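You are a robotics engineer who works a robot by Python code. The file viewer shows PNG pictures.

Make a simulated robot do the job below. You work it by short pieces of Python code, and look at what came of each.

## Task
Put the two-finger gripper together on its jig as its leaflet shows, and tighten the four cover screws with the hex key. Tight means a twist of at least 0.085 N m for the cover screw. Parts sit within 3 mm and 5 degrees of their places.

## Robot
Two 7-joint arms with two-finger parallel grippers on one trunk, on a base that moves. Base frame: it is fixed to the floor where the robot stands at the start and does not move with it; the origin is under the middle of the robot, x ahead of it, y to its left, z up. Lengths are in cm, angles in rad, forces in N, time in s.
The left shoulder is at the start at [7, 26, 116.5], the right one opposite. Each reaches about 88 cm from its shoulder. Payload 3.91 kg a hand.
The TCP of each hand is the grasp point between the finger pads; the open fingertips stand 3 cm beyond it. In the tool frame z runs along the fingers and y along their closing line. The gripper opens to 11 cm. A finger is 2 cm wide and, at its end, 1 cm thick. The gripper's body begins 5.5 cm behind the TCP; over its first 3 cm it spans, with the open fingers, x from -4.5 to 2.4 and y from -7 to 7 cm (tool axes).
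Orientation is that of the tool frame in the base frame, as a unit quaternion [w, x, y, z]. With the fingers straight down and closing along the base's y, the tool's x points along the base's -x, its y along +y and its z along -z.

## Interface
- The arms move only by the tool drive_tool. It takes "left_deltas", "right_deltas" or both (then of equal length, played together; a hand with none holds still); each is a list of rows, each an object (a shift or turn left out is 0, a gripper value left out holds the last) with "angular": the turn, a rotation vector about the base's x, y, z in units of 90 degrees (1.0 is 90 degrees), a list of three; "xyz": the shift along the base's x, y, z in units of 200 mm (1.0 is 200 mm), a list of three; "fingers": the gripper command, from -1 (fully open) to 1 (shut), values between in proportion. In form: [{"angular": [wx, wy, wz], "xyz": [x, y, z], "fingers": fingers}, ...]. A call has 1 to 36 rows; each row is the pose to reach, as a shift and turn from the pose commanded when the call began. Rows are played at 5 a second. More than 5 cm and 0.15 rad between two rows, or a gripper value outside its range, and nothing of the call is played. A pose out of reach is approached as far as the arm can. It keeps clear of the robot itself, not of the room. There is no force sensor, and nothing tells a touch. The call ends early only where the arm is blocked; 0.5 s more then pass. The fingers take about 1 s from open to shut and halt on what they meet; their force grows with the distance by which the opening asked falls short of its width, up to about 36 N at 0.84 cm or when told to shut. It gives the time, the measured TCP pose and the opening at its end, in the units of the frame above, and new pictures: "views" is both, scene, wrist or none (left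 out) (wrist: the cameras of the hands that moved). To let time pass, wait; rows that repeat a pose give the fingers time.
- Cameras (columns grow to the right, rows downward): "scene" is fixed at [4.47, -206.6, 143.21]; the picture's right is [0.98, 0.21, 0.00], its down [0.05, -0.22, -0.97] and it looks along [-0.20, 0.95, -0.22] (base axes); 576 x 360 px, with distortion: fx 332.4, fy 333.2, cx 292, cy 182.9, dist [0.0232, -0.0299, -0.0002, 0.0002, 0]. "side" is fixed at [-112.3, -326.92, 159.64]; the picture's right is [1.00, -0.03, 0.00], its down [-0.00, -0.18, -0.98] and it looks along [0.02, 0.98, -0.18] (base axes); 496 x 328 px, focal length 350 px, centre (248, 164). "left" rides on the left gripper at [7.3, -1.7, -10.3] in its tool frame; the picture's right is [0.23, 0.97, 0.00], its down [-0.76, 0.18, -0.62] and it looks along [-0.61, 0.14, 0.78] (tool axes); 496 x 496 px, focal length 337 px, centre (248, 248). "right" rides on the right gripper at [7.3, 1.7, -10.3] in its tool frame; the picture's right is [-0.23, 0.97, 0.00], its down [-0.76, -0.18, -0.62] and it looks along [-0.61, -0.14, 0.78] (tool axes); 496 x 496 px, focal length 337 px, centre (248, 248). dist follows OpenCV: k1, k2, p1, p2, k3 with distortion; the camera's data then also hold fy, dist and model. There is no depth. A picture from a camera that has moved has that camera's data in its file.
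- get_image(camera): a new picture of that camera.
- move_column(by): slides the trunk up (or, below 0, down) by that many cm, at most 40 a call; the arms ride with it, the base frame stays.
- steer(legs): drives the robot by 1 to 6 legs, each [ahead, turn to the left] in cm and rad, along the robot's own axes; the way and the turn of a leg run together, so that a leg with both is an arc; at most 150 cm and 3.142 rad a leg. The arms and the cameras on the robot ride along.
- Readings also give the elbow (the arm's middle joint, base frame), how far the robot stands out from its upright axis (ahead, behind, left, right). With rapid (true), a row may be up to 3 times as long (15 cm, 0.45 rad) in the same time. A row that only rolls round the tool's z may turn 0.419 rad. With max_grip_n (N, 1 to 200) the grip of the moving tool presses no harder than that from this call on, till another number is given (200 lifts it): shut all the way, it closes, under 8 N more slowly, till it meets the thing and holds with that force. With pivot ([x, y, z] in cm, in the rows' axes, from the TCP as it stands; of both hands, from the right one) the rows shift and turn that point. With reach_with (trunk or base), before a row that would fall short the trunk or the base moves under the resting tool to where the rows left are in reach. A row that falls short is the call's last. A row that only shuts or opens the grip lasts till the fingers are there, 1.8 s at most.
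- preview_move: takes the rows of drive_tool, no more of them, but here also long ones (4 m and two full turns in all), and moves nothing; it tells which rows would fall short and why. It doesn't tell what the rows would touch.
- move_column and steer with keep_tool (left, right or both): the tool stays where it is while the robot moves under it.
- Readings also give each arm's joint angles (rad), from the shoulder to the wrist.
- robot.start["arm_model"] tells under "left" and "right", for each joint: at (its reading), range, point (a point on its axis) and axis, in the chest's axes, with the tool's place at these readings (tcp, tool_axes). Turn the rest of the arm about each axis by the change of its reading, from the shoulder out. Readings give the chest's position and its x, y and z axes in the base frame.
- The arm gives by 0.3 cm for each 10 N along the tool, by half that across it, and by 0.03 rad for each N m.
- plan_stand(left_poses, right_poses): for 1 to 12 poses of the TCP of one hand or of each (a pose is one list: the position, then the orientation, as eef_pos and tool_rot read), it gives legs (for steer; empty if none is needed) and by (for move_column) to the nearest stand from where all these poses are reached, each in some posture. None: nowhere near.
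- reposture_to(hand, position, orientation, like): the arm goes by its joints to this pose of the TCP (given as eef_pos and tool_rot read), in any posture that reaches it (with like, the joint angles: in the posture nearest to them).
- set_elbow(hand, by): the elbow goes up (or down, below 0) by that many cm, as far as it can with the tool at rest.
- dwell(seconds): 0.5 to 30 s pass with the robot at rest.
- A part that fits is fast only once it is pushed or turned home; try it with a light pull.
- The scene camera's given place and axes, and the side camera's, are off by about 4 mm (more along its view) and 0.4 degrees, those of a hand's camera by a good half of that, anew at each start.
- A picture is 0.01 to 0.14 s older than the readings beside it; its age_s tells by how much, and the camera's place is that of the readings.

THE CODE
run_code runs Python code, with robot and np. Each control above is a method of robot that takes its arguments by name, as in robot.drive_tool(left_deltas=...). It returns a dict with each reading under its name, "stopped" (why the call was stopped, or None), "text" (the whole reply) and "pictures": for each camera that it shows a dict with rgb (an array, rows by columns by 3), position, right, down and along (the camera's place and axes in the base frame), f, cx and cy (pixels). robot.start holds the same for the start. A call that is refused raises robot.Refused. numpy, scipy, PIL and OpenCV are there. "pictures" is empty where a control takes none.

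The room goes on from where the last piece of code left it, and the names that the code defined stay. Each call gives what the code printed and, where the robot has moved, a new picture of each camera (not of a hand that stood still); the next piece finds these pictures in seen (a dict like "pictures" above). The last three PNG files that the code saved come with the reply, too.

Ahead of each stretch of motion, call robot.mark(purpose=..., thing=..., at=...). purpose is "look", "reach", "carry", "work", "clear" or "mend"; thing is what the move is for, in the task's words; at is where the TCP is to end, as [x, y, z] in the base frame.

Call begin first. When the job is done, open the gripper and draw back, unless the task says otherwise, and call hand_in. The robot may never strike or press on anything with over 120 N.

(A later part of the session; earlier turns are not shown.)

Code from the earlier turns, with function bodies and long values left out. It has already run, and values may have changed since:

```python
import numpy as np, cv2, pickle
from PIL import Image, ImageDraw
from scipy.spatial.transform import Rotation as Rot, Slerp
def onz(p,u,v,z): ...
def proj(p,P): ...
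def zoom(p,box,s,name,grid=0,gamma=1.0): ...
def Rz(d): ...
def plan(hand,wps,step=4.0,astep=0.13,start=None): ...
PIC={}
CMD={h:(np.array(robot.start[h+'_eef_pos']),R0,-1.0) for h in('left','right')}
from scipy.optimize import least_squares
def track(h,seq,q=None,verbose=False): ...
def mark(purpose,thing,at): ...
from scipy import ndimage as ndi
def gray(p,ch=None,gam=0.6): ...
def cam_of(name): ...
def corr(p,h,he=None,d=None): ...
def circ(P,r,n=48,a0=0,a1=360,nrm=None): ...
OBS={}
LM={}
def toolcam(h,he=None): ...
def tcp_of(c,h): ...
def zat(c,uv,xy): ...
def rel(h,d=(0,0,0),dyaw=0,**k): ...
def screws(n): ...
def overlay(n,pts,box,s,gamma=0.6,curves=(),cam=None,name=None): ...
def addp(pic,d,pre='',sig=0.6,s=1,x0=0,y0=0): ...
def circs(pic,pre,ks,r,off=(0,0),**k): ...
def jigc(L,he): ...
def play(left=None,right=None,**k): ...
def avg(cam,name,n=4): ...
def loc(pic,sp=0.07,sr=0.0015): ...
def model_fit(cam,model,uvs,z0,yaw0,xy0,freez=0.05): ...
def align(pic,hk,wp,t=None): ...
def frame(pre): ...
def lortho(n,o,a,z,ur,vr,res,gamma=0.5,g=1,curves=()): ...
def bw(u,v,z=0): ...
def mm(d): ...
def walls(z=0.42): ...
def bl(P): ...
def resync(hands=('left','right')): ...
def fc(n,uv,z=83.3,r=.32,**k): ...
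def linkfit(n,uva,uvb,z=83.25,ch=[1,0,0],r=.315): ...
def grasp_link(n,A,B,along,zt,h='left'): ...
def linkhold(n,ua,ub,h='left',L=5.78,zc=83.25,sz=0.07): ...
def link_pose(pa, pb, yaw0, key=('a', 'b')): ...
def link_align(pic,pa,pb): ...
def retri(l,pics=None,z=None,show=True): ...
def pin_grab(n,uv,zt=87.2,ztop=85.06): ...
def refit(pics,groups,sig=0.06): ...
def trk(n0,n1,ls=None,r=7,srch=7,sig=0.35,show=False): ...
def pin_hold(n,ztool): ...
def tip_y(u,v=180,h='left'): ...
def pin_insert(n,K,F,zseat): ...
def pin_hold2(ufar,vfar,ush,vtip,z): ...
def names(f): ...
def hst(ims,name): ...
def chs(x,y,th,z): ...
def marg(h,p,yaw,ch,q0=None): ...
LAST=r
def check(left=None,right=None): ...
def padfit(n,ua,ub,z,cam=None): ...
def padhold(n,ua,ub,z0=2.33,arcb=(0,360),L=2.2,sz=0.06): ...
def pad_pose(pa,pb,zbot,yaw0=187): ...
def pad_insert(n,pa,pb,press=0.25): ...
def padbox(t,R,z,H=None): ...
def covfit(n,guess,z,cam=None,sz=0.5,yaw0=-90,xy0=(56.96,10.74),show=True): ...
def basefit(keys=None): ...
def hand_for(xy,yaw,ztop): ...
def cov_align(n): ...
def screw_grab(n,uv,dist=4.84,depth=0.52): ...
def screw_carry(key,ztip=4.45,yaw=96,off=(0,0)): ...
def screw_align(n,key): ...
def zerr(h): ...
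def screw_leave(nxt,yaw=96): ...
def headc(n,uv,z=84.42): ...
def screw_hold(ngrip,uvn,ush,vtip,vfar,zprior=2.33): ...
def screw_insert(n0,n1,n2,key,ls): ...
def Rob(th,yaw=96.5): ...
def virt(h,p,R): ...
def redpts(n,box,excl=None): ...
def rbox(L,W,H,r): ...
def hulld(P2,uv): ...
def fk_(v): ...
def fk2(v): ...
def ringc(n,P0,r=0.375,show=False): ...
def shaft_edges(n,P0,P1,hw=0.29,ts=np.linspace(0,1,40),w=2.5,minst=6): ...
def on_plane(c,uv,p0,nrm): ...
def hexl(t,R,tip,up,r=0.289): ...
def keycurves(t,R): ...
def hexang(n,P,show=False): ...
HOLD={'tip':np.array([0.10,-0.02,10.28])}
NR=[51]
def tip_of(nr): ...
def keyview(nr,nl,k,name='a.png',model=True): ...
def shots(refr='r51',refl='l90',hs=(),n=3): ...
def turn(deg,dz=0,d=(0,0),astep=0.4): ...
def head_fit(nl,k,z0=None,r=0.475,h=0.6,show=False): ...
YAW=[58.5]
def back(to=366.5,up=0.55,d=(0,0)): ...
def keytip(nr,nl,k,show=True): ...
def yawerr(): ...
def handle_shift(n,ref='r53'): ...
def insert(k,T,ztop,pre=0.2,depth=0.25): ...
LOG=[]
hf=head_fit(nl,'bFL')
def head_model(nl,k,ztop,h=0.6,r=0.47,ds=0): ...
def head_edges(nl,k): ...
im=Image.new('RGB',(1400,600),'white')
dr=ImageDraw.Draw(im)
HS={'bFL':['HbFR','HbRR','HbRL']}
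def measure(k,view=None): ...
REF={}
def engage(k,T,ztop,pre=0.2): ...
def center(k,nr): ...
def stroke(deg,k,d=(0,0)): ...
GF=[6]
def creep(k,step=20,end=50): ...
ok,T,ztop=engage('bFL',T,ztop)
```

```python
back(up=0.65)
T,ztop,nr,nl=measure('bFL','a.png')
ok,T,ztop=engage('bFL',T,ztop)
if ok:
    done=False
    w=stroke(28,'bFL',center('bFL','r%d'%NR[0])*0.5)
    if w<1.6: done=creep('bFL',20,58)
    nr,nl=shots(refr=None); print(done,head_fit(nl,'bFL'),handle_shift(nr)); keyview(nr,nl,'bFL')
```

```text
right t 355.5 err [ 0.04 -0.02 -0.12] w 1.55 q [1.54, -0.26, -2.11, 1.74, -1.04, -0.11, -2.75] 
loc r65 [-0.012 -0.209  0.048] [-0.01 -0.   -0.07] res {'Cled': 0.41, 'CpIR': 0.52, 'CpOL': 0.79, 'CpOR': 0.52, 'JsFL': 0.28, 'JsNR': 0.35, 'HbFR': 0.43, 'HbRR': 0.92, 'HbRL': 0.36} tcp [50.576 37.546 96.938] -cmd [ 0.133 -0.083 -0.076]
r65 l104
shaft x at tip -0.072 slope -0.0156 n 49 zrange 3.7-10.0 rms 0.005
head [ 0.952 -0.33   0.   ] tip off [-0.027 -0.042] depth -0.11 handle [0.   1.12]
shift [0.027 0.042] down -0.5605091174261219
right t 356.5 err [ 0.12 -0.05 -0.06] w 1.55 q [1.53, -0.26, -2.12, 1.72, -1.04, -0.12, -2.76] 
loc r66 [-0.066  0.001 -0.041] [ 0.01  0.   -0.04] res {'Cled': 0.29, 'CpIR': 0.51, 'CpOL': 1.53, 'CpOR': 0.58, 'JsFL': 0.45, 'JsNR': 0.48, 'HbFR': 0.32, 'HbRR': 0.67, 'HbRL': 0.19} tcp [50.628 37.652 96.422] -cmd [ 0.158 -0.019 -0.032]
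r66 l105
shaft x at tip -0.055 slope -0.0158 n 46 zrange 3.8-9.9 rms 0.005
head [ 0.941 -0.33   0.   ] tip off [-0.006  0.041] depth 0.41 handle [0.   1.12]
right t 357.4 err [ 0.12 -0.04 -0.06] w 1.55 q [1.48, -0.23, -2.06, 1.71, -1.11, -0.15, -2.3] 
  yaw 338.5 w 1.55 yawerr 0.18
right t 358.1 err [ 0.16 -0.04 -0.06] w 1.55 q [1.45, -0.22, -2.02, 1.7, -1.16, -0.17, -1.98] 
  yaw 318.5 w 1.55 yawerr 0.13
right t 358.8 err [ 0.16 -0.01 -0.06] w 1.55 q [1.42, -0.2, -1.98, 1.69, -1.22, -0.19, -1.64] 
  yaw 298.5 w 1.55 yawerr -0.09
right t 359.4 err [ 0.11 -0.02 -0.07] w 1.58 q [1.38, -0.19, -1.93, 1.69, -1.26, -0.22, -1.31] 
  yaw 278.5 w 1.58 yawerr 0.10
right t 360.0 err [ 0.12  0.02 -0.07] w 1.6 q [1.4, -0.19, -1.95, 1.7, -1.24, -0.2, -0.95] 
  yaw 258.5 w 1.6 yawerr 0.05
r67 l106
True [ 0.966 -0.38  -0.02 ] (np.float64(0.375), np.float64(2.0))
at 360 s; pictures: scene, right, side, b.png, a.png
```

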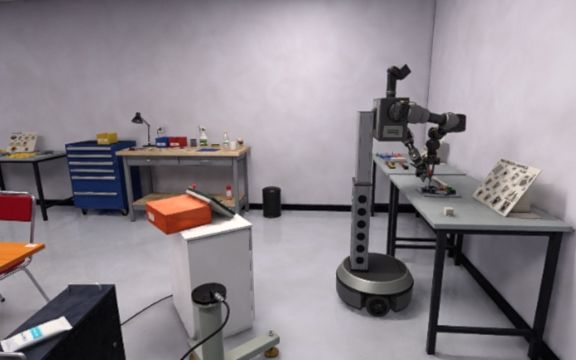

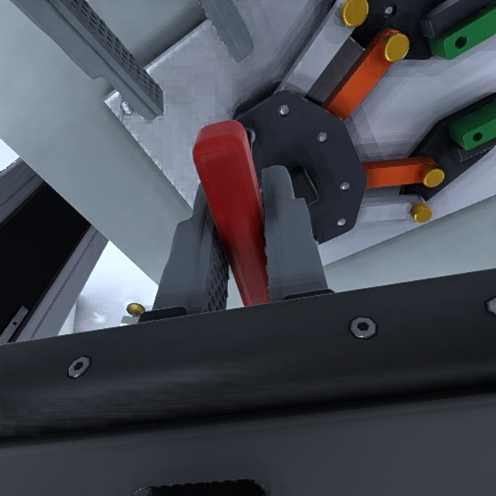

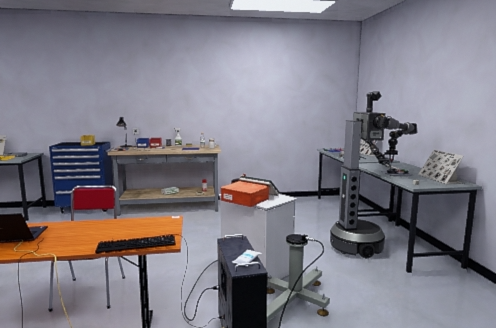

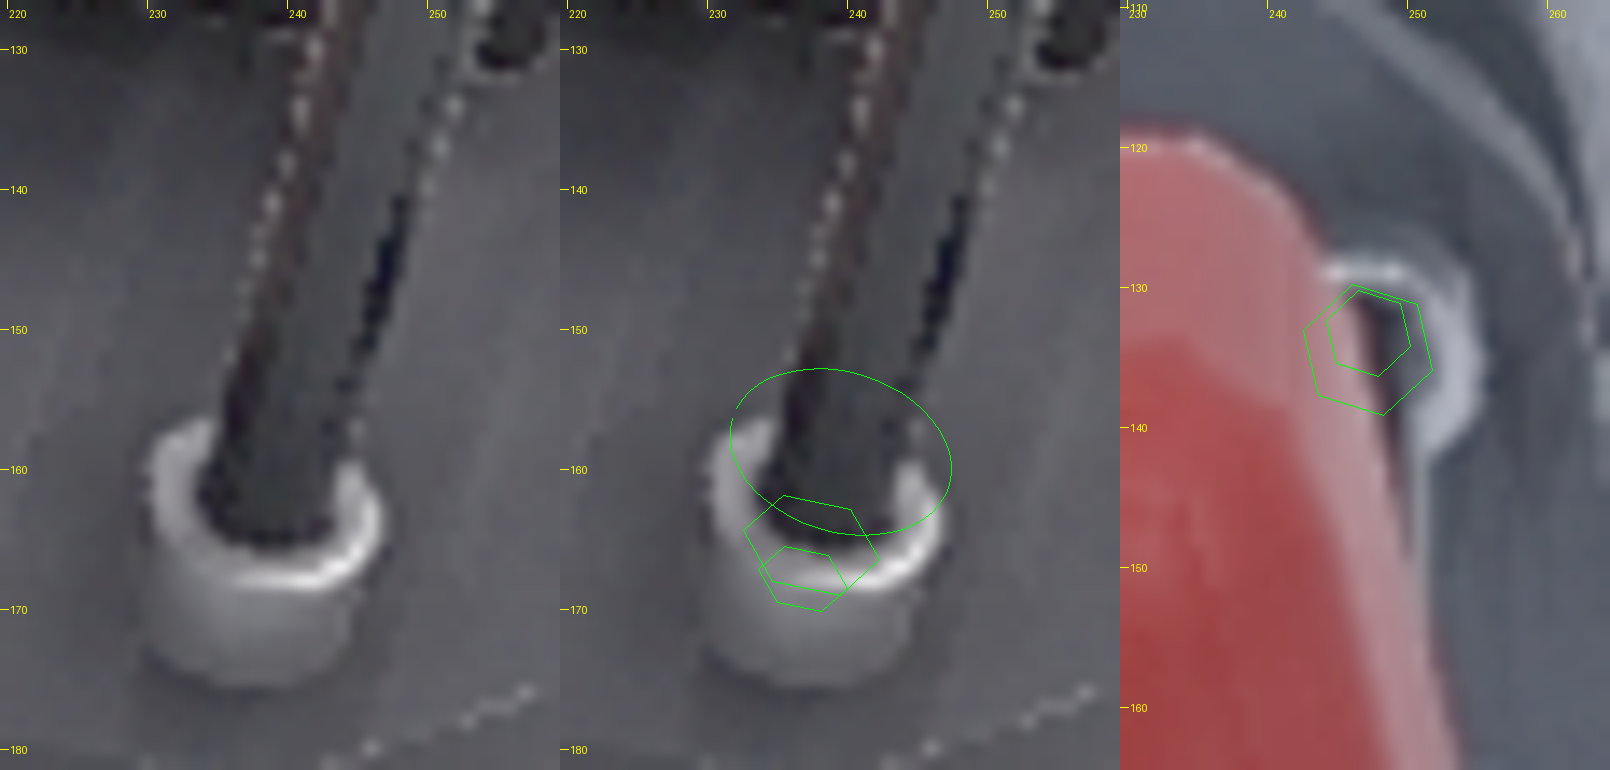

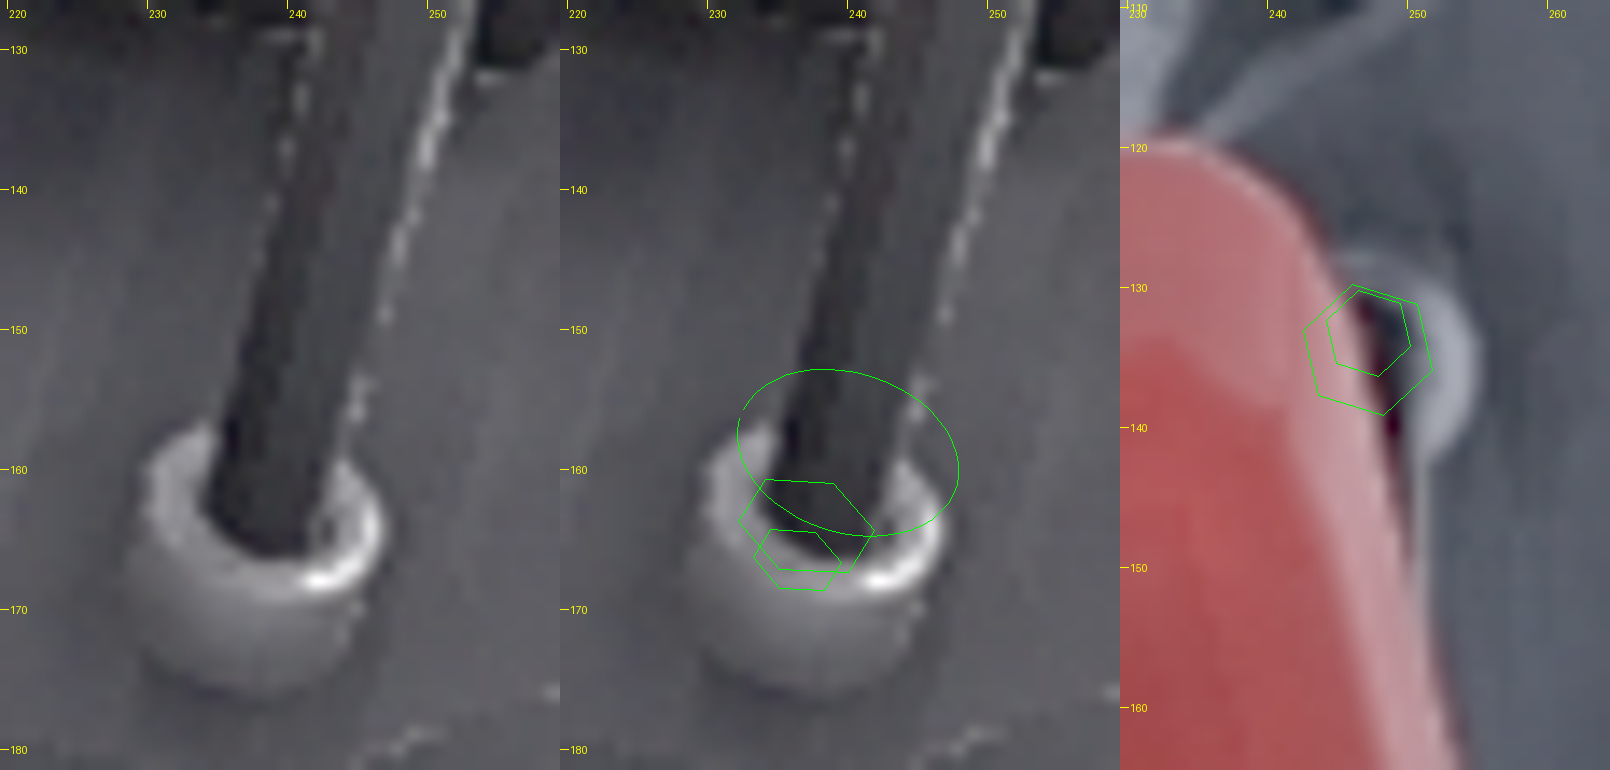

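```python
def handle_shift(n,ref='r53'):
    def red(p): a=p['rgb'].astype(np.float32); return cv2.resize((a[...,0]-a[...,1])/(a[...,0]+a[...,1]+20),None,fx=8,fy=8,interpolation=cv2.INTER_CUBIC)
    A=red(PIC[ref])[112*8:160*8,188*8:252*8]; B=red(PIC[n])[102*8:180*8,148*8:262*8]
    m=cv2.matchTemplate(B,A,cv2.TM_CCOEFF_NORMED); j,i=np.unravel_index(m.argmax(),m.shape); return float((i-320)/8),float((j-80)/8)
def twist():
    r=robot.get_image(camera='right'); PIC['rtmp']=r['pictures']['right']; return handle_shift('rtmp')
def creep(k,step=15,end=45):
    while YAW[0]-step>=end:
        w=stroke(step,k); u,v=twist(); print('     twist',u,v)
        if w>=1.66 or u<-1.2: return True
    return False
done=creep('bFL',15,55)
nr,nl=shots(refr=None); print(done,head_fit(nl,'bFL'),handle_shift(nr)); keyview(nr,nl,'bFL')
```

```text
right t 360.8 err [ 0.15  0.15 -0.06] w 1.6 q [1.42, -0.2, -1.98, 1.69, -1.22, -0.19, -0.68] 
  yaw 243.5 w 1.6 yawerr 0.00
     twist 0.375 2.125
right t 361.4 err [ 0.11  0.13 -0.06] w 1.6 q [1.39, -0.19, -1.94, 1.69, -1.25, -0.22, -0.43] 
  yaw 228.5 w 1.6 yawerr -0.19
     twist 0.5 2.125
right t 362.1 err [ 0.18 -0.06 -0.08] w 1.6 q [1.42, -0.2, -1.97, 1.71, -1.22, -0.2, -0.16] 
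  yaw 213.5 w 1.6 yawerr 0.22
     twist 0.625 2.125
right t 362.8 err [ 0.14 -0.05 -0.08] w 1.6 q [1.4, -0.19, -1.94, 1.7, -1.26, -0.22, 0.1] 
  yaw 198.5 w 1.6 yawerr 0.26
     twist 0.75 2.125
right t 363.6 err [0.15 0.03 0.06] w 1.59 q [1.41, -0.2, -1.96, 1.7, -1.24, -0.21, 0.37] 
  yaw 183.5 w 1.59 yawerr -0.18
     twist 0.875 2.125
right t 364.2 err [0.15 0.01 0.06] w 1.56 q [1.4, -0.2, -1.96, 1.7, -1.24, -0.21, 0.62] 
  yaw 168.5 w 1.56 yawerr 0.14
     twist 0.75 1.875
right t 364.9 err [ 0.13 -0.07 -0.01] w 1.56 q [1.4, -0.2, -1.96, 1.7, -1.24, -0.21, 0.89] 
  yaw 153.5 w 1.56 yawerr 0.04
     twist 0.75 1.625
right t 365.5 err [ 0.12 -0.02 -0.01] w 1.56 q [1.4, -0.2, -1.96, 1.69, -1.24, -0.21, 1.15] 
  yaw 138.5 w 1.56 yawerr -0.08
     twist 0.75 1.375
right t 366.2 err [ 0.16 -0.   -0.01] w 1.56 q [1.42, -0.21, -1.98, 1.7, -1.22, -0.19, 1.41] 
  yaw 123.5 w 1.56 yawerr 0.19
     twist 0.625 1.375
right t 367.0 err [ 0.13 -0.04 -0.  ] w 1.56 q [1.39, -0.2, -1.95, 1.69, -1.26, -0.22, 1.66] 
  yaw 108.5 w 1.56 yawerr 0.30
     twist 0.125 1.25
right t 367.7 err [ 0.16 -0.03 -0.01] w 1.58 q [1.42, -0.2, -1.97, 1.7, -1.22, -0.2, 1.94] 
  yaw 93.5 w 1.58 yawerr 0.15
     twist -1.0 1.875
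right t 368.6 err [ 0.16 -0.04  0.01] w 1.72 q [1.39, -0.19, -1.94, 1.69, -1.26, -0.22, 2.18] 
  yaw 78.5 w 1.72 yawerr 0.22
     twist -7.375 4.625
r68 l107
True [ 0.955 -0.47  -0.08 ] (-7.375, 4.625)
at 369 s; pictures: scene, right, side, a.png
```

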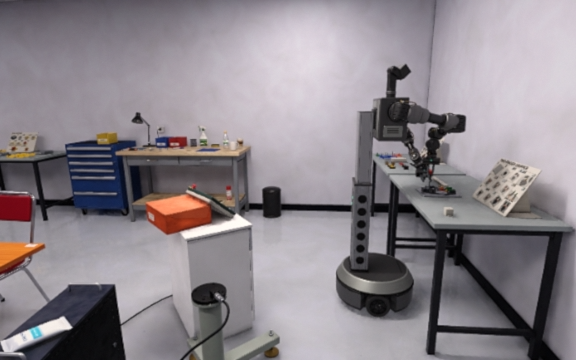

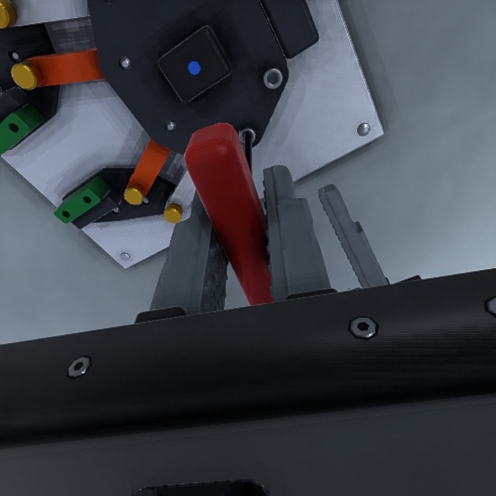

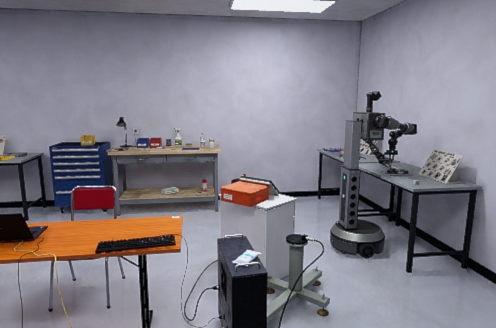

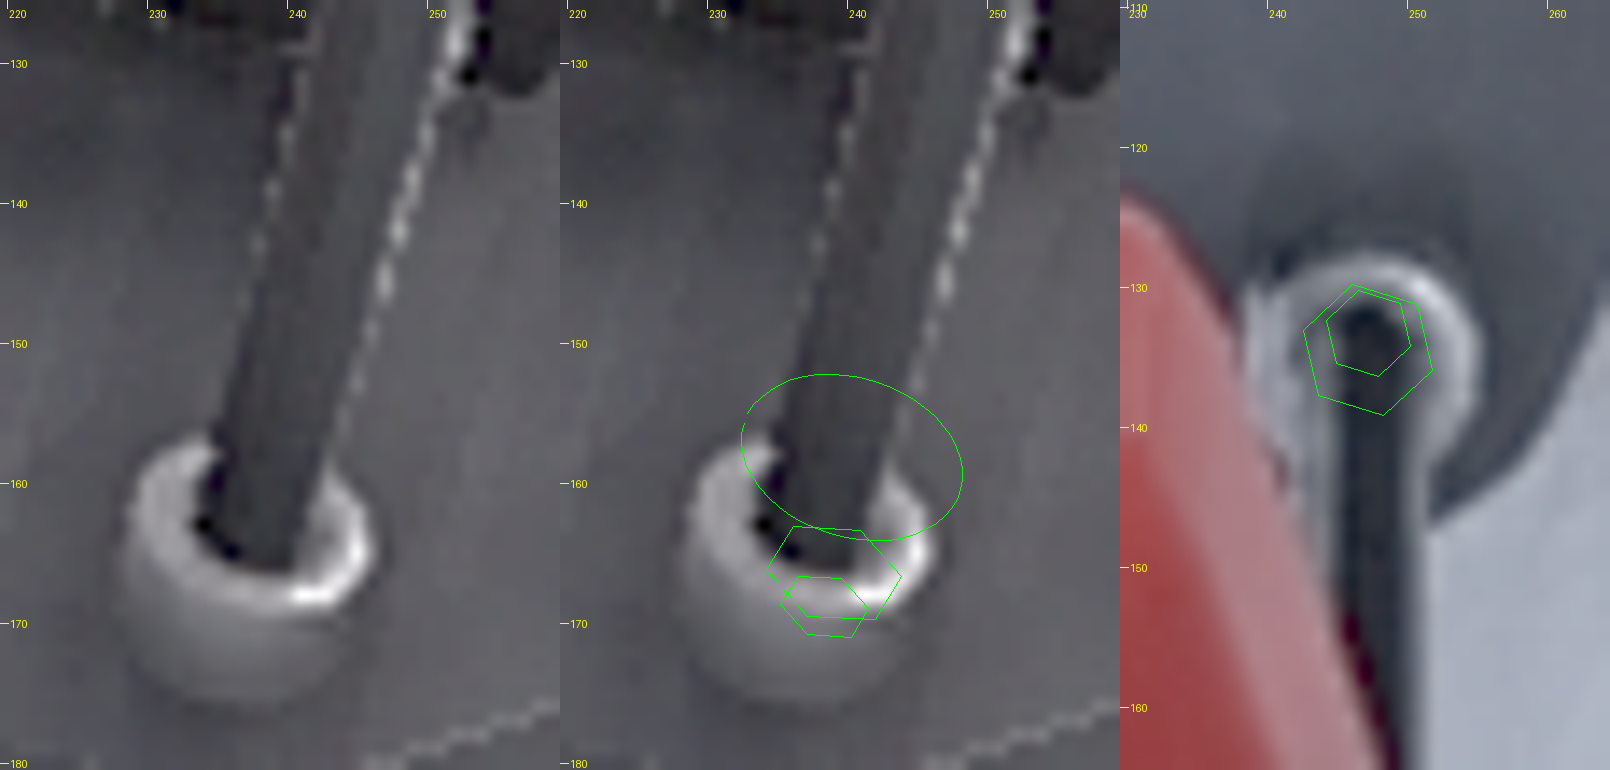

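```python
def relrot(n0,n1,z=84.0,show=True):
    """small rotation/shift of the right hand between two pictures, from patches of the fixed scene"""
    c=corr(PIC[n0],'right'); g0=gray(PIC[n0]).astype(np.uint8); g1=gray(PIC[n1]).astype(np.uint8)
    m=np.zeros((496,496),np.uint8); m[6:275,6:490]=255
    cv2.fillPoly(m,[np.array([[175,112],[250,108],[300,150],[335,300],[135,325],[178,190]])],0)
    P=cv2.goodFeaturesToTrack(g0,200,0.02,6,mask=m).reshape(-1,2)
    W=np.array([onz(c,*p,z) for p in P]); L=np.array([bl(w)[:2] for w in W]); ok=(L[:,0]>-8)&(L[:,0]<17.5)&(np.abs(L[:,1])<10.3)&~((L[:,1]>7.5)&(np.abs(L[:,0])<4)); P=P[ok]; W=W[ok]
    Q,st,er=cv2.calcOpticalFlowPyrLK(g0,g1,P.reshape(-1,1,2),None,winSize=(13,13),maxLevel=2,criteria=(3,50,0.001)); Q=Q.reshape(-1,2); ok=st.ravel()==1
    t,R=tcp_of(c,'right')
    def f(v):
        dR=Rot.from_rotvec(v[3:]); cc=dict(c); cc['position']=t+dR.apply(c['position']-t)+v[:3]
        for k in('right','down','along'): cc[k]=dR.apply(c[k])
        return np.r_[((proj(cc,W[ok])-Q[ok])/0.1).ravel(),v[3:5]/0.002]
    s=least_squares(f,np.zeros(6),loss='cauchy',x_scale=[.05]*3+[.002]*3)
    if show: print('n',ok.sum(),'shift',s.x[:3].round(3),'rot deg',np.degrees(s.x[3:]).round(3),'rms',np.sqrt(np.median(s.fun**2)).round(2)*0.1)
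    return s.x
avg('right','rA',8); q0=list(LAST['right_joint angles']); print('A vs r68',end=' '); relrot('r68','rA')
play(right=plan('right',[dict(hold=2)]),max_grip_n=2)
avg('right','rB',8); x=relrot('rA','rB'); print(handle_shift('rA'),handle_shift('rB'),q0,LAST['right_joint angles'])
print('twist released about %.3f N m'%(-x[5]/0.03))
```

```text
rA tcp [50.594 37.663 96.365] -cmd [ 0.115  0.01  -0.01 ] yaw 78.77 z [-0.001 -0.002]
A vs r68 n 179 shift [ 0.014 -0.005  0.007] rot deg [0.015 0.062 0.014] rms 0.082
right t 369.3 err [ 0.13 -0.03 -0.  ] w 1.77 q [1.39, -0.2, -1.94, 1.69, -1.27, -0.22, 2.19] 
rB tcp [50.672 37.65  96.441] -cmd [ 0.193 -0.003  0.067] yaw 78.63 z [ 0.002 -0.005]
n 172 shift [-0.04   0.014 -0.013] rot deg [-0.089 -0.108 -0.186] rms 0.141
(-7.375, 4.625) (-8.25, 5.25) [1.391, -0.192, -1.937, 1.693, -1.264, -0.215, 2.183] [1.389, -0.195, -1.937, 1.691, -1.267, -0.215, 2.189]
twist released about 0.108 N m
at 369 s; pictures: scene, side
```

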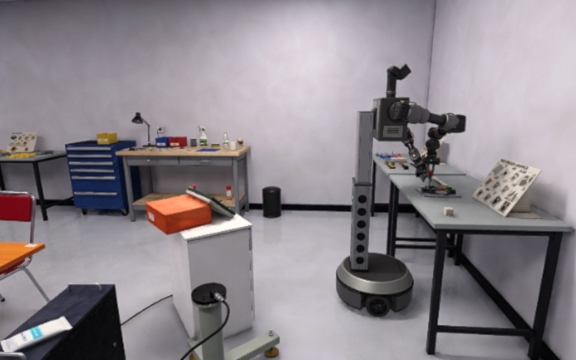

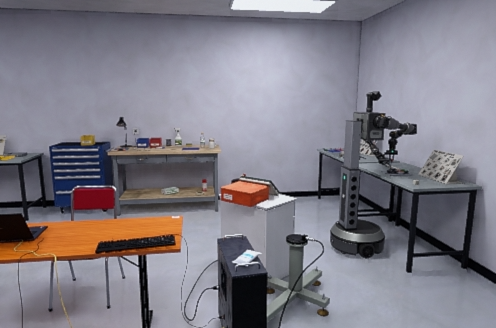

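```python
def goto_screw(k,ztr=98.3,off=(-0.15,0.04),unwind=7):
    p=CMD['right'][0]; C=LM['C'+k]; ph=np.array([C[0]+off[0],C[1]+off[1],LM['H'+k][2]+HOLD['tip'][2]+0.45]); tot=366.5-YAW[0]
    a=[unwind,1.5,3,8]; L=np.linalg.norm((ph-p)[:2]); n=int(np.ceil(L/2.5)); 
    seq=plan('right',[dict(rv=[0,0,np.radians(a[0])]),dict(p=p+[0,0,0.4],rv=[0,0,np.radians(a[1])]),dict(p=p+[0,0,0.9],rv=[0,0,np.radians(a[2])]),dict(p=[p[0],p[1],ztr],rv=[0,0,np.radians(a[3])],astep=0.145),
        dict(p=[ph[0],ph[1],ztr],rv=[0,0,np.radians(8*n)],astep=0.145),dict(rv=[0,0,np.radians(tot-sum(a)-8*n-8)],astep=0.41),dict(p=ph,rv=[0,0,np.radians(8)],astep=0.145)])
    print(len(seq),track('right',seq))
    if check(right=seq):
        mark('reach','cover screw',ph); play(right=seq,max_grip_n=6); YAW[0]=366.5; return True
HOLD['tip'][2]=10.13
HS.update({'bRR':['HbFR','HbRL'],'bRL':['HbFR'],'bFR':[]})
if goto_screw('bRR'):
    T,ztop,nr,nl=measure('bRR','a.png'); print(head_fit(nl,'bFL'))
    overlay(nr,{k:v for k,v in LM.items() if k[0] in 'CH' or k[:2]=='Js'},(100,40,460,300),4,gamma=0.55,name='b.png')
```

```text
19 (array([ 1.552, -0.117, -2.14 ,  2.017, -1.057, -0.251, -2.65 ]), np.float64(0.18190651758504855), np.float64(0.0023833122518048338))
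every row is in reach
right t 373.8 err [ 0.21  0.14 -0.07] w 1.61 q [1.61, -0.16, -2.22, 2.02, -0.96, -0.22, -2.63] 
loc r69 [ 0.065 -0.102 -0.008] [-0.01  0.   -0.01] res {'Cled': 1.26, 'CpOL': 0.59, 'JsFL': 0.04, 'JsNR': 0.4, 'HbRL': 0.18} tcp [48.753 30.233 97.418] -cmd [ 0.23  -0.07  -0.029]
r69 l108
shaft x at tip -0.144 slope -0.0142 n 47 zrange 4.9-10.0 rms 0.003
head [ 0.901 -0.07   0.04 ] tip off [ 0.186 -0.01 ] depth -0.49 handle [1.62 2.75]
[ 0.948 -0.45  -0.06 ]
at 374 s; pictures: scene, right, side, a.png, b.png
```

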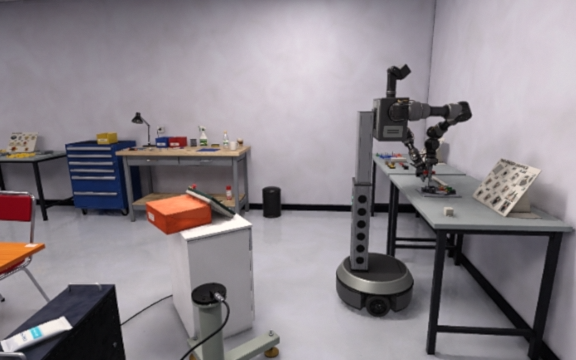

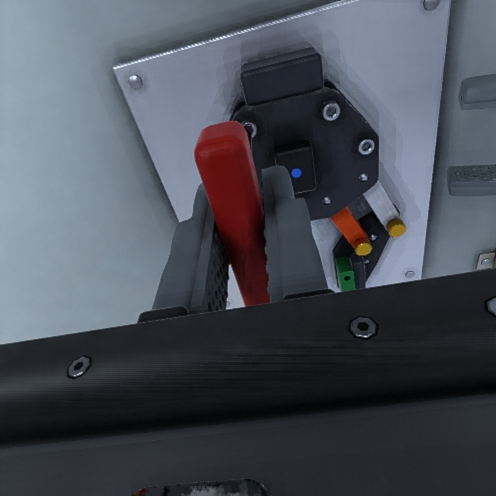

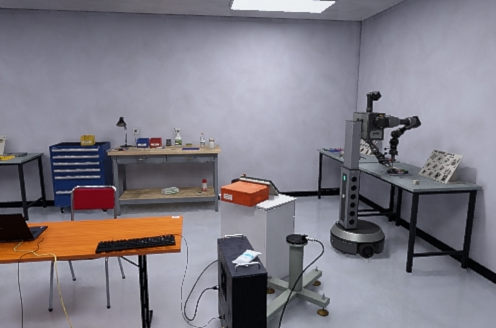

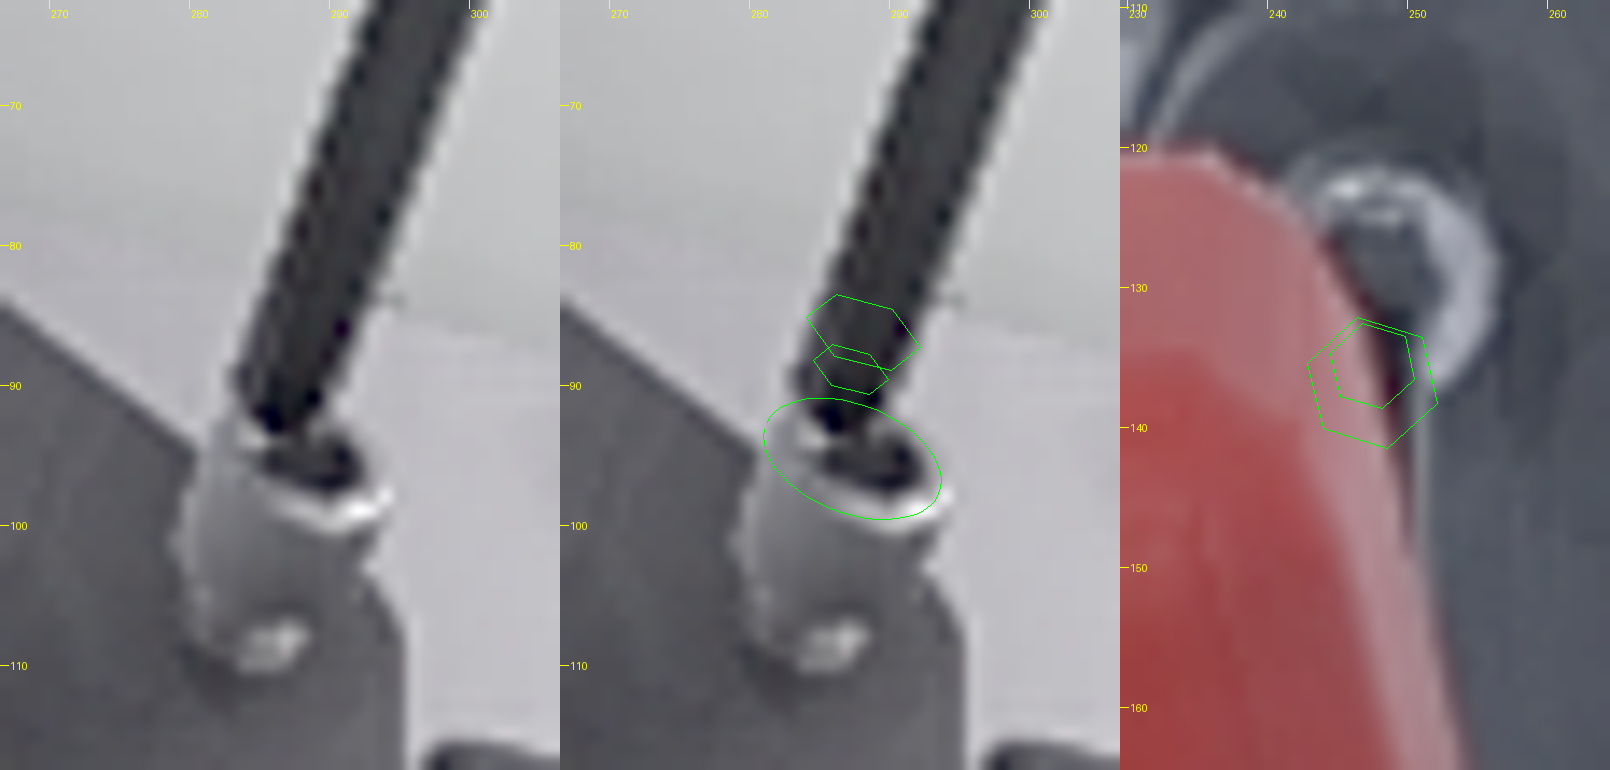

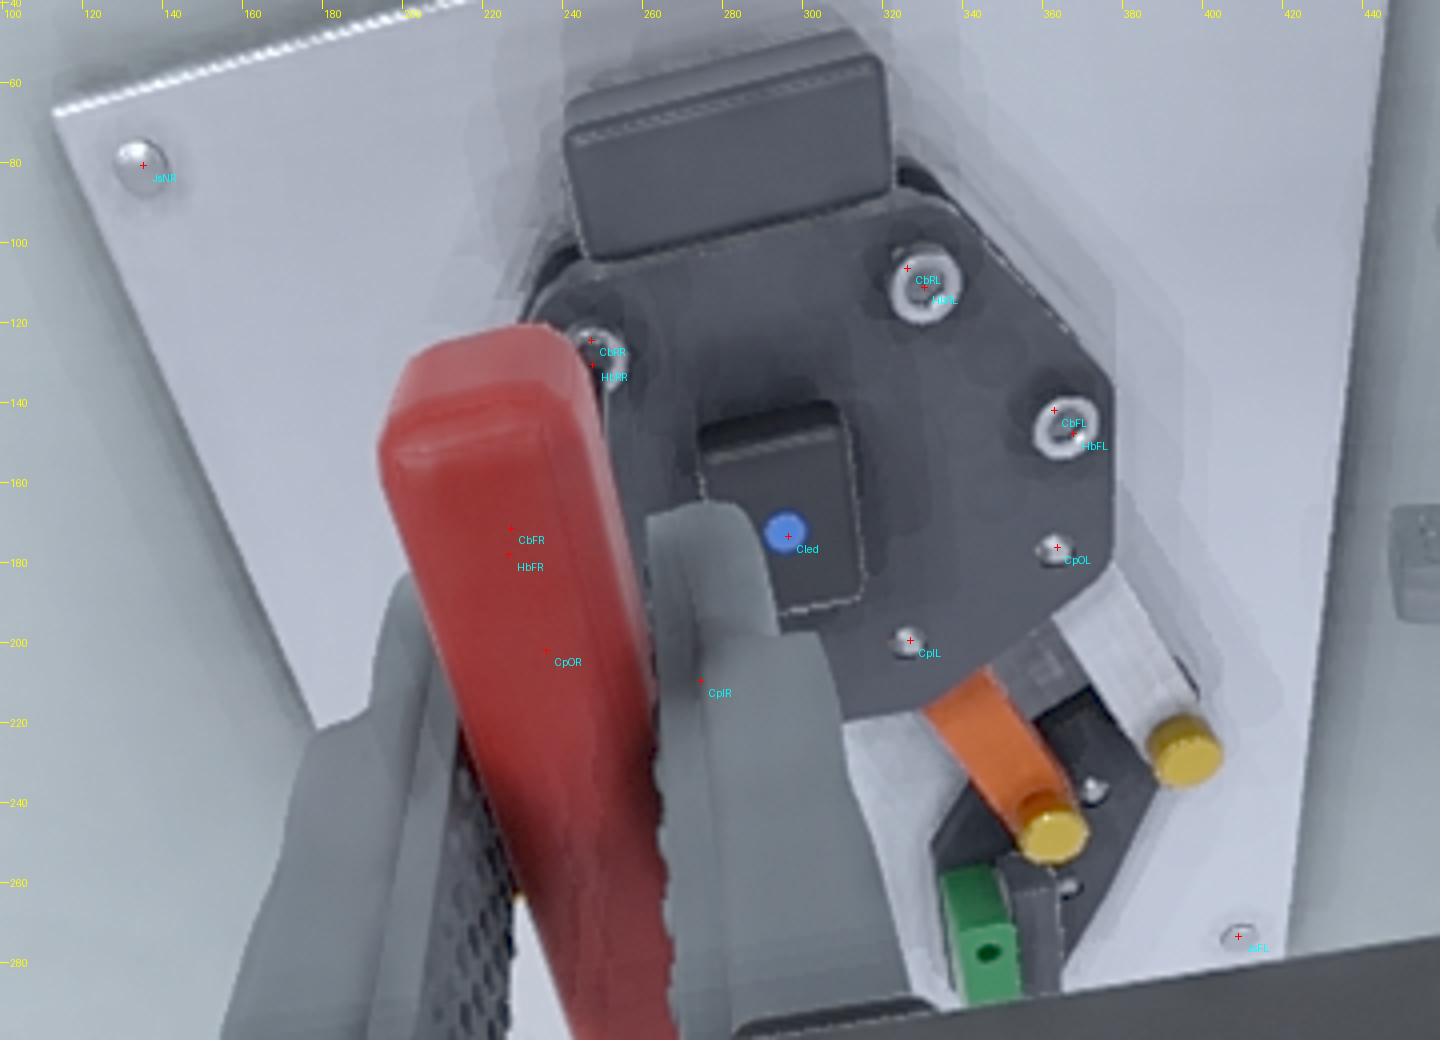

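```python
GRP=[k for k in LM if k[0]=='C' or k[:2]=='Hb']
def regroup(pics):
    o=LM['Cled']*[1,1,0]; L0={k:LM[k].copy() for k in LM}
    def mv(v,l): return Rz(v[2]).apply(L0[l]-o)+o+[v[0],v[1],0] if l in GRP else L0[l]
    def f(v):
        r=[v[:3]/[0.1,0.1,1.0]]
        for i,n in enumerate(pics):
            dp=v[3+6*i:9+6*i]; c=corr(PIC[n],'left' if n[0]=='l' else 'right',None,dp); r.append(dp/np.r_[[0.1]*3,[0.0012]*3])
            for (p,l),q in OBS.items():
                if p==n: r.append((proj(c,mv(v,l))-q[:2])/q[2])
        return np.concatenate(r)
    s=least_squares(f,np.zeros(3+6*len(pics)),loss='soft_l1',f_scale=2,x_scale=[.1,.1,1]+([.1]*3+[.002]*3)*len(pics)); print('cover moved',s.x[:3])
    return s.x[:3],{l:mv(s.x,l) for l in GRP}
addp('r69',{'CpIL':(906,643),'CpOL':(1054,549),'Cled':(785,532)},'',0.3,4,100,40); addp('r69',{'JsNR':(141,167),'JsFL':(1240,937)},'',0.5,4,100,40)
uv,_=ringc('r69',LM['HbRL']); OBS[('r69','HbRL')]=(*uv,0.3)
print({l:np.round(q[:2],2) for (p,l),q in OBS.items() if p=='l108'})
x,newL=regroup(['r69','l108'])
zoom(PIC['l108'],(0,0,350,230),5,'a.png',10,0.55)
```

```text
{'Cled': array([241.58,  99.82]), 'CpIR': array([190.76,  89.64]), 'CpOL': array([193.9 , 161.77]), 'CpOR': array([214.9 ,  72.32]), 'CpIL': array([180.27, 127.18]), 'JsNR': array([312.91,  95.43]), 'HbRL': array([286.6, 144.7])}
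cover moved [-0.039  0.015 -0.778]
at 374 s; pictures: a.png
```

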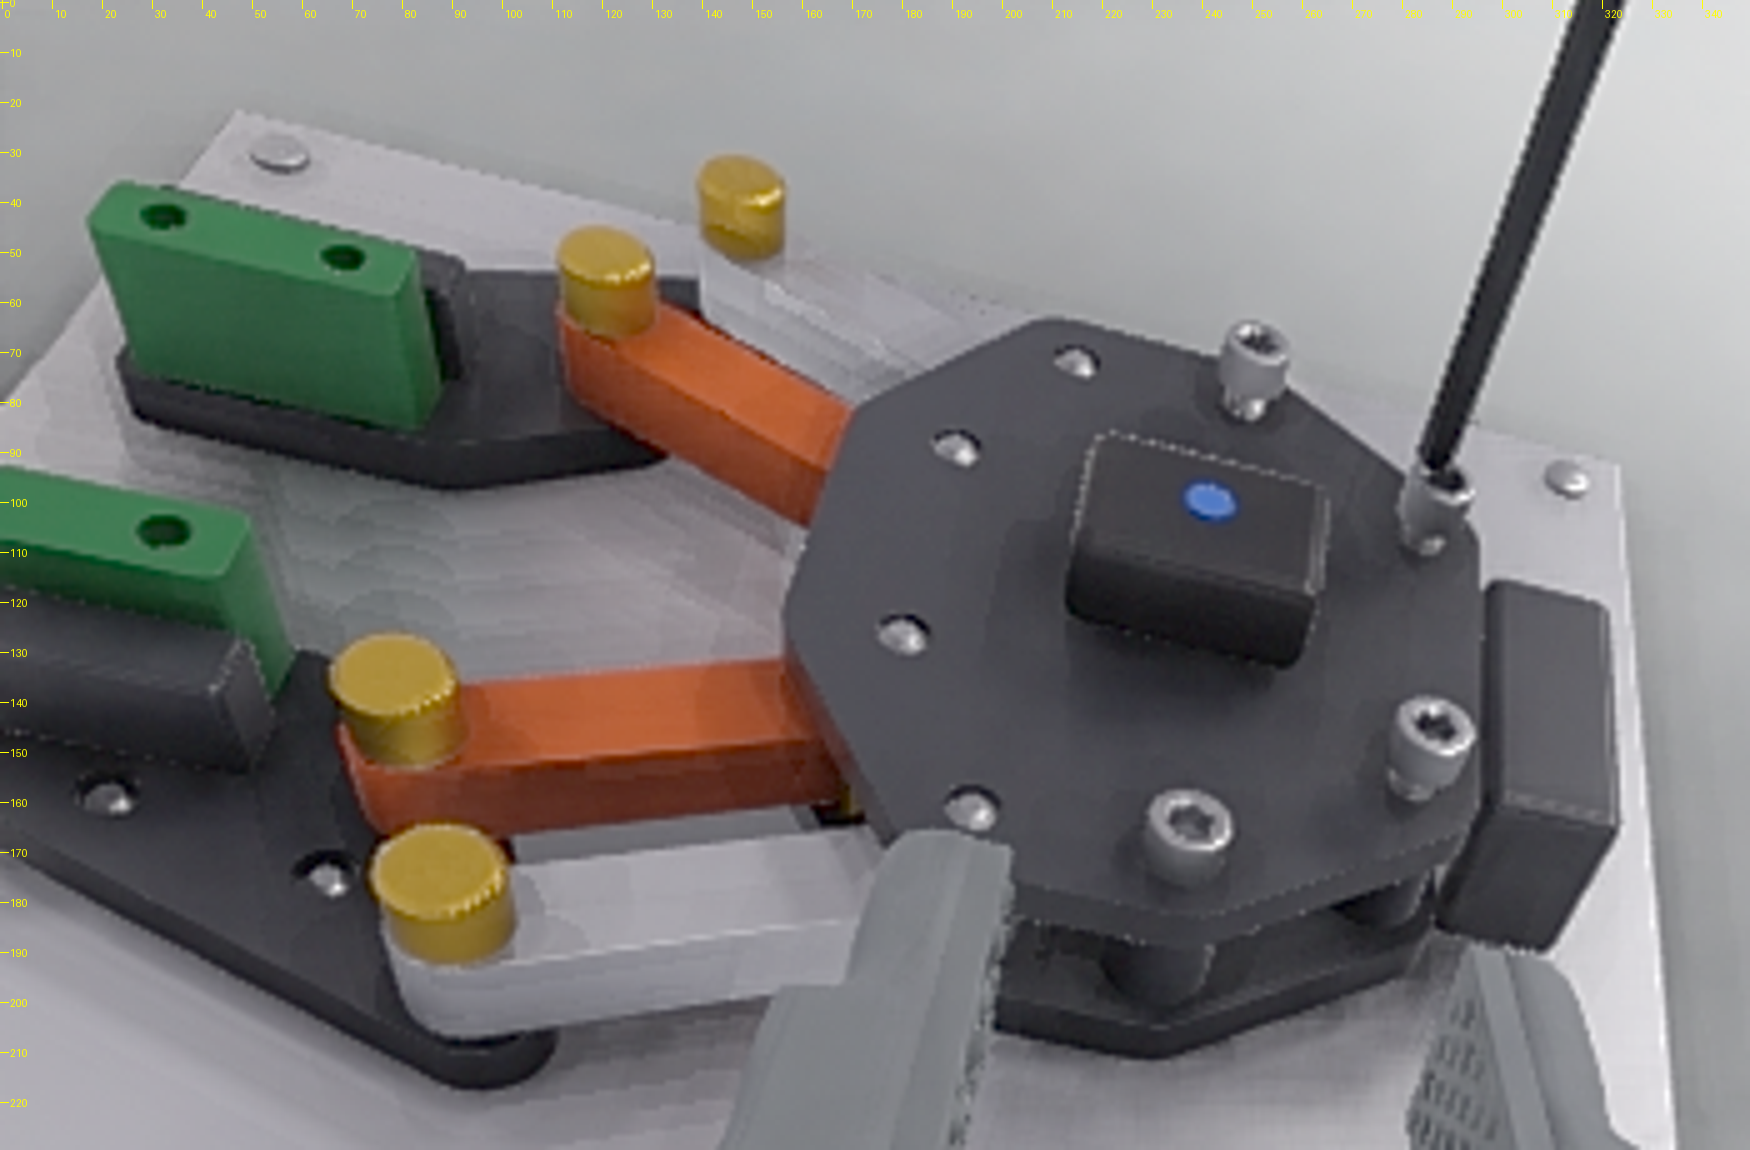

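```python
C0={k:LM['C'+k].copy() for k in('bFL','bFR','bRL','bRR')}; H0={k:LM['H'+k].copy() for k in C0}
LM.update(newL)
def head_fit(nl,k):
    c=cam_of(nl); g=gray(PIC[nl]); C=LM['C'+k]; e=(c['position']-C)[:2]; e/=np.linalg.norm(e); a0=np.degrees(np.arctan2(e[1],e[0])); s=np.array([-e[1],e[0],0])
    c0=cam_of('l89'); g0=gray(PIC['l89']); P0=onz(c0,*OBS[('l89','H'+k)][:2],H0[k][2])
    ang=np.radians(np.r_[np.arange(-120,121,6)]+a0); rr=np.arange(0.36,0.60,0.03)
    pts_=[P0+np.array([q*np.cos(a),q*np.sin(a),0]) for a in ang for q in rr]+[P0+sg*s*q-[0,0,dz] for sg in(1,-1) for q in rr for dz in np.arange(0.1,0.4,0.08)]
    pts_=np.array(pts_); u0=proj(c0,pts_); I0=ndi.map_coordinates(g0,[u0[:,1],u0[:,0]],order=3); best=[]; pts_=pts_+LM['C'+k]-C0[k]
    for dz in np.arange(-0.6,0.15,0.01):
        for ds in np.arange(-0.12,0.121,0.02):
            u=proj(c,pts_+s*ds+[0,0,dz]); I=ndi.map_coordinates(g,[u[:,1],u[:,0]],order=1); best.append((np.corrcoef(I0,I)[0,1],dz,ds))
    return np.round(max(best),3)
loc('r69'); loc('l108',sp=0.12,sr=0.0015)
T=keytip('r69','l108','bRR'); cl=cam_of('l108'); e=(cl['position']-T)[:2]; e/=np.linalg.norm(e); t,R=tcp_of(cam_of('r69'),'right')
zt=zat(cl,(286.3,93.5),T[:2]+e*0.17); print('tool z of tip',t[2]-zt)
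HOLD['tip'][2]=(t[2]-zt+10.28)/2
REF['bRR']='r69'; T=tip_of('r69'); print([head_fit('l108',k) for k in C0],T-LM['HbRR'])
def insert(k,T,ztop,pre=0.12,depth=0.3,tgt=None):
    d=(LM['C'+k] if tgt is None else tgt)-T; dz=ztop-depth-pre-T[2]; print('shift',d[:2],'down',dz)
    mark('work','cover screw',CMD['right'][0]+[d[0],d[1],dz])
    play(right=plan('right',[rel('right',(d[0],d[1],-0.03)),rel('right',(d[0],d[1],dz),step=0.25)]),max_grip_n=6)
def engage(k,T,ztop,pre=0.12,tgt=None):
    insert(k,T,ztop,pre=pre,tgt=tgt)
    T,ztop,nr,nl=measure(k,'b.png'); return ztop-T[2]>0.19,T,ztop
ok,T,ztop=engage('bRR',T,LM['HbRR'][2],tgt=LM['HbRR'])
```

```text
loc r69 [ 0.06  -0.053 -0.016] [-0.01  0.01 -0.01] res {'Cled': 0.78, 'CpOL': 0.08, 'JsFL': 0.84, 'JsNR': 0.31, 'HbRL': 0.06, 'CpIL': 0.53} tcp [48.748 30.282 97.41 ] -cmd [ 0.225 -0.021 -0.037]
loc l108 [ 0.    -0.124 -0.047] [ 0.07 -0.01 -0.01] res {'Cled': 0.96, 'CpIR': 0.35, 'CpOL': 0.14, 'CpOR': 0.34, 'CpIL': 0.18, 'JsNR': 0.48, 'HbRL': 0.3} tcp [49.668 44.568 89.63 ] -cmd [ 0.168 -0.132  0.03 ]
shaft x at tip -0.127 slope -0.0149 n 47 zrange 4.9-10.0 rms 0.003
tool z of tip 10.340579953759516
[array([ 0.918, -0.4  , -0.02 ]), array([0.874, 0.   , 0.   ]), array([ 0.957, -0.03 , -0.02 ]), array([ 0.87, -0.04, -0.02])] [ 0.208 -0.034  0.233]
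shift [-0.208  0.034] down -0.6527698424148838
right t 374.9 err [-0.01  0.    0.08] w 1.61 q [1.6, -0.16, -2.22, 2.01, -0.96, -0.24, -2.63] 
loc r70 [ 0.136 -0.003  0.123] [-0.    0.    0.01] res {'Cled': 0.67, 'CpOL': 0.04, 'CpIL': 0.82, 'JsNR': 0.27, 'HbRL': 0.19} tcp [48.415 30.395 96.93 ] -cmd [0.1   0.058 0.137]
r70 l109
shaft x at tip -0.197 slope -0.0218 n 51 zrange 4.3-9.9 rms 0.004
head [ 0.87 -0.02  0.  ] tip off [0.021 0.09 ] depth 0.23 handle [1.62 2.62]
at 375 s; pictures: scene, right, side, b.png
```

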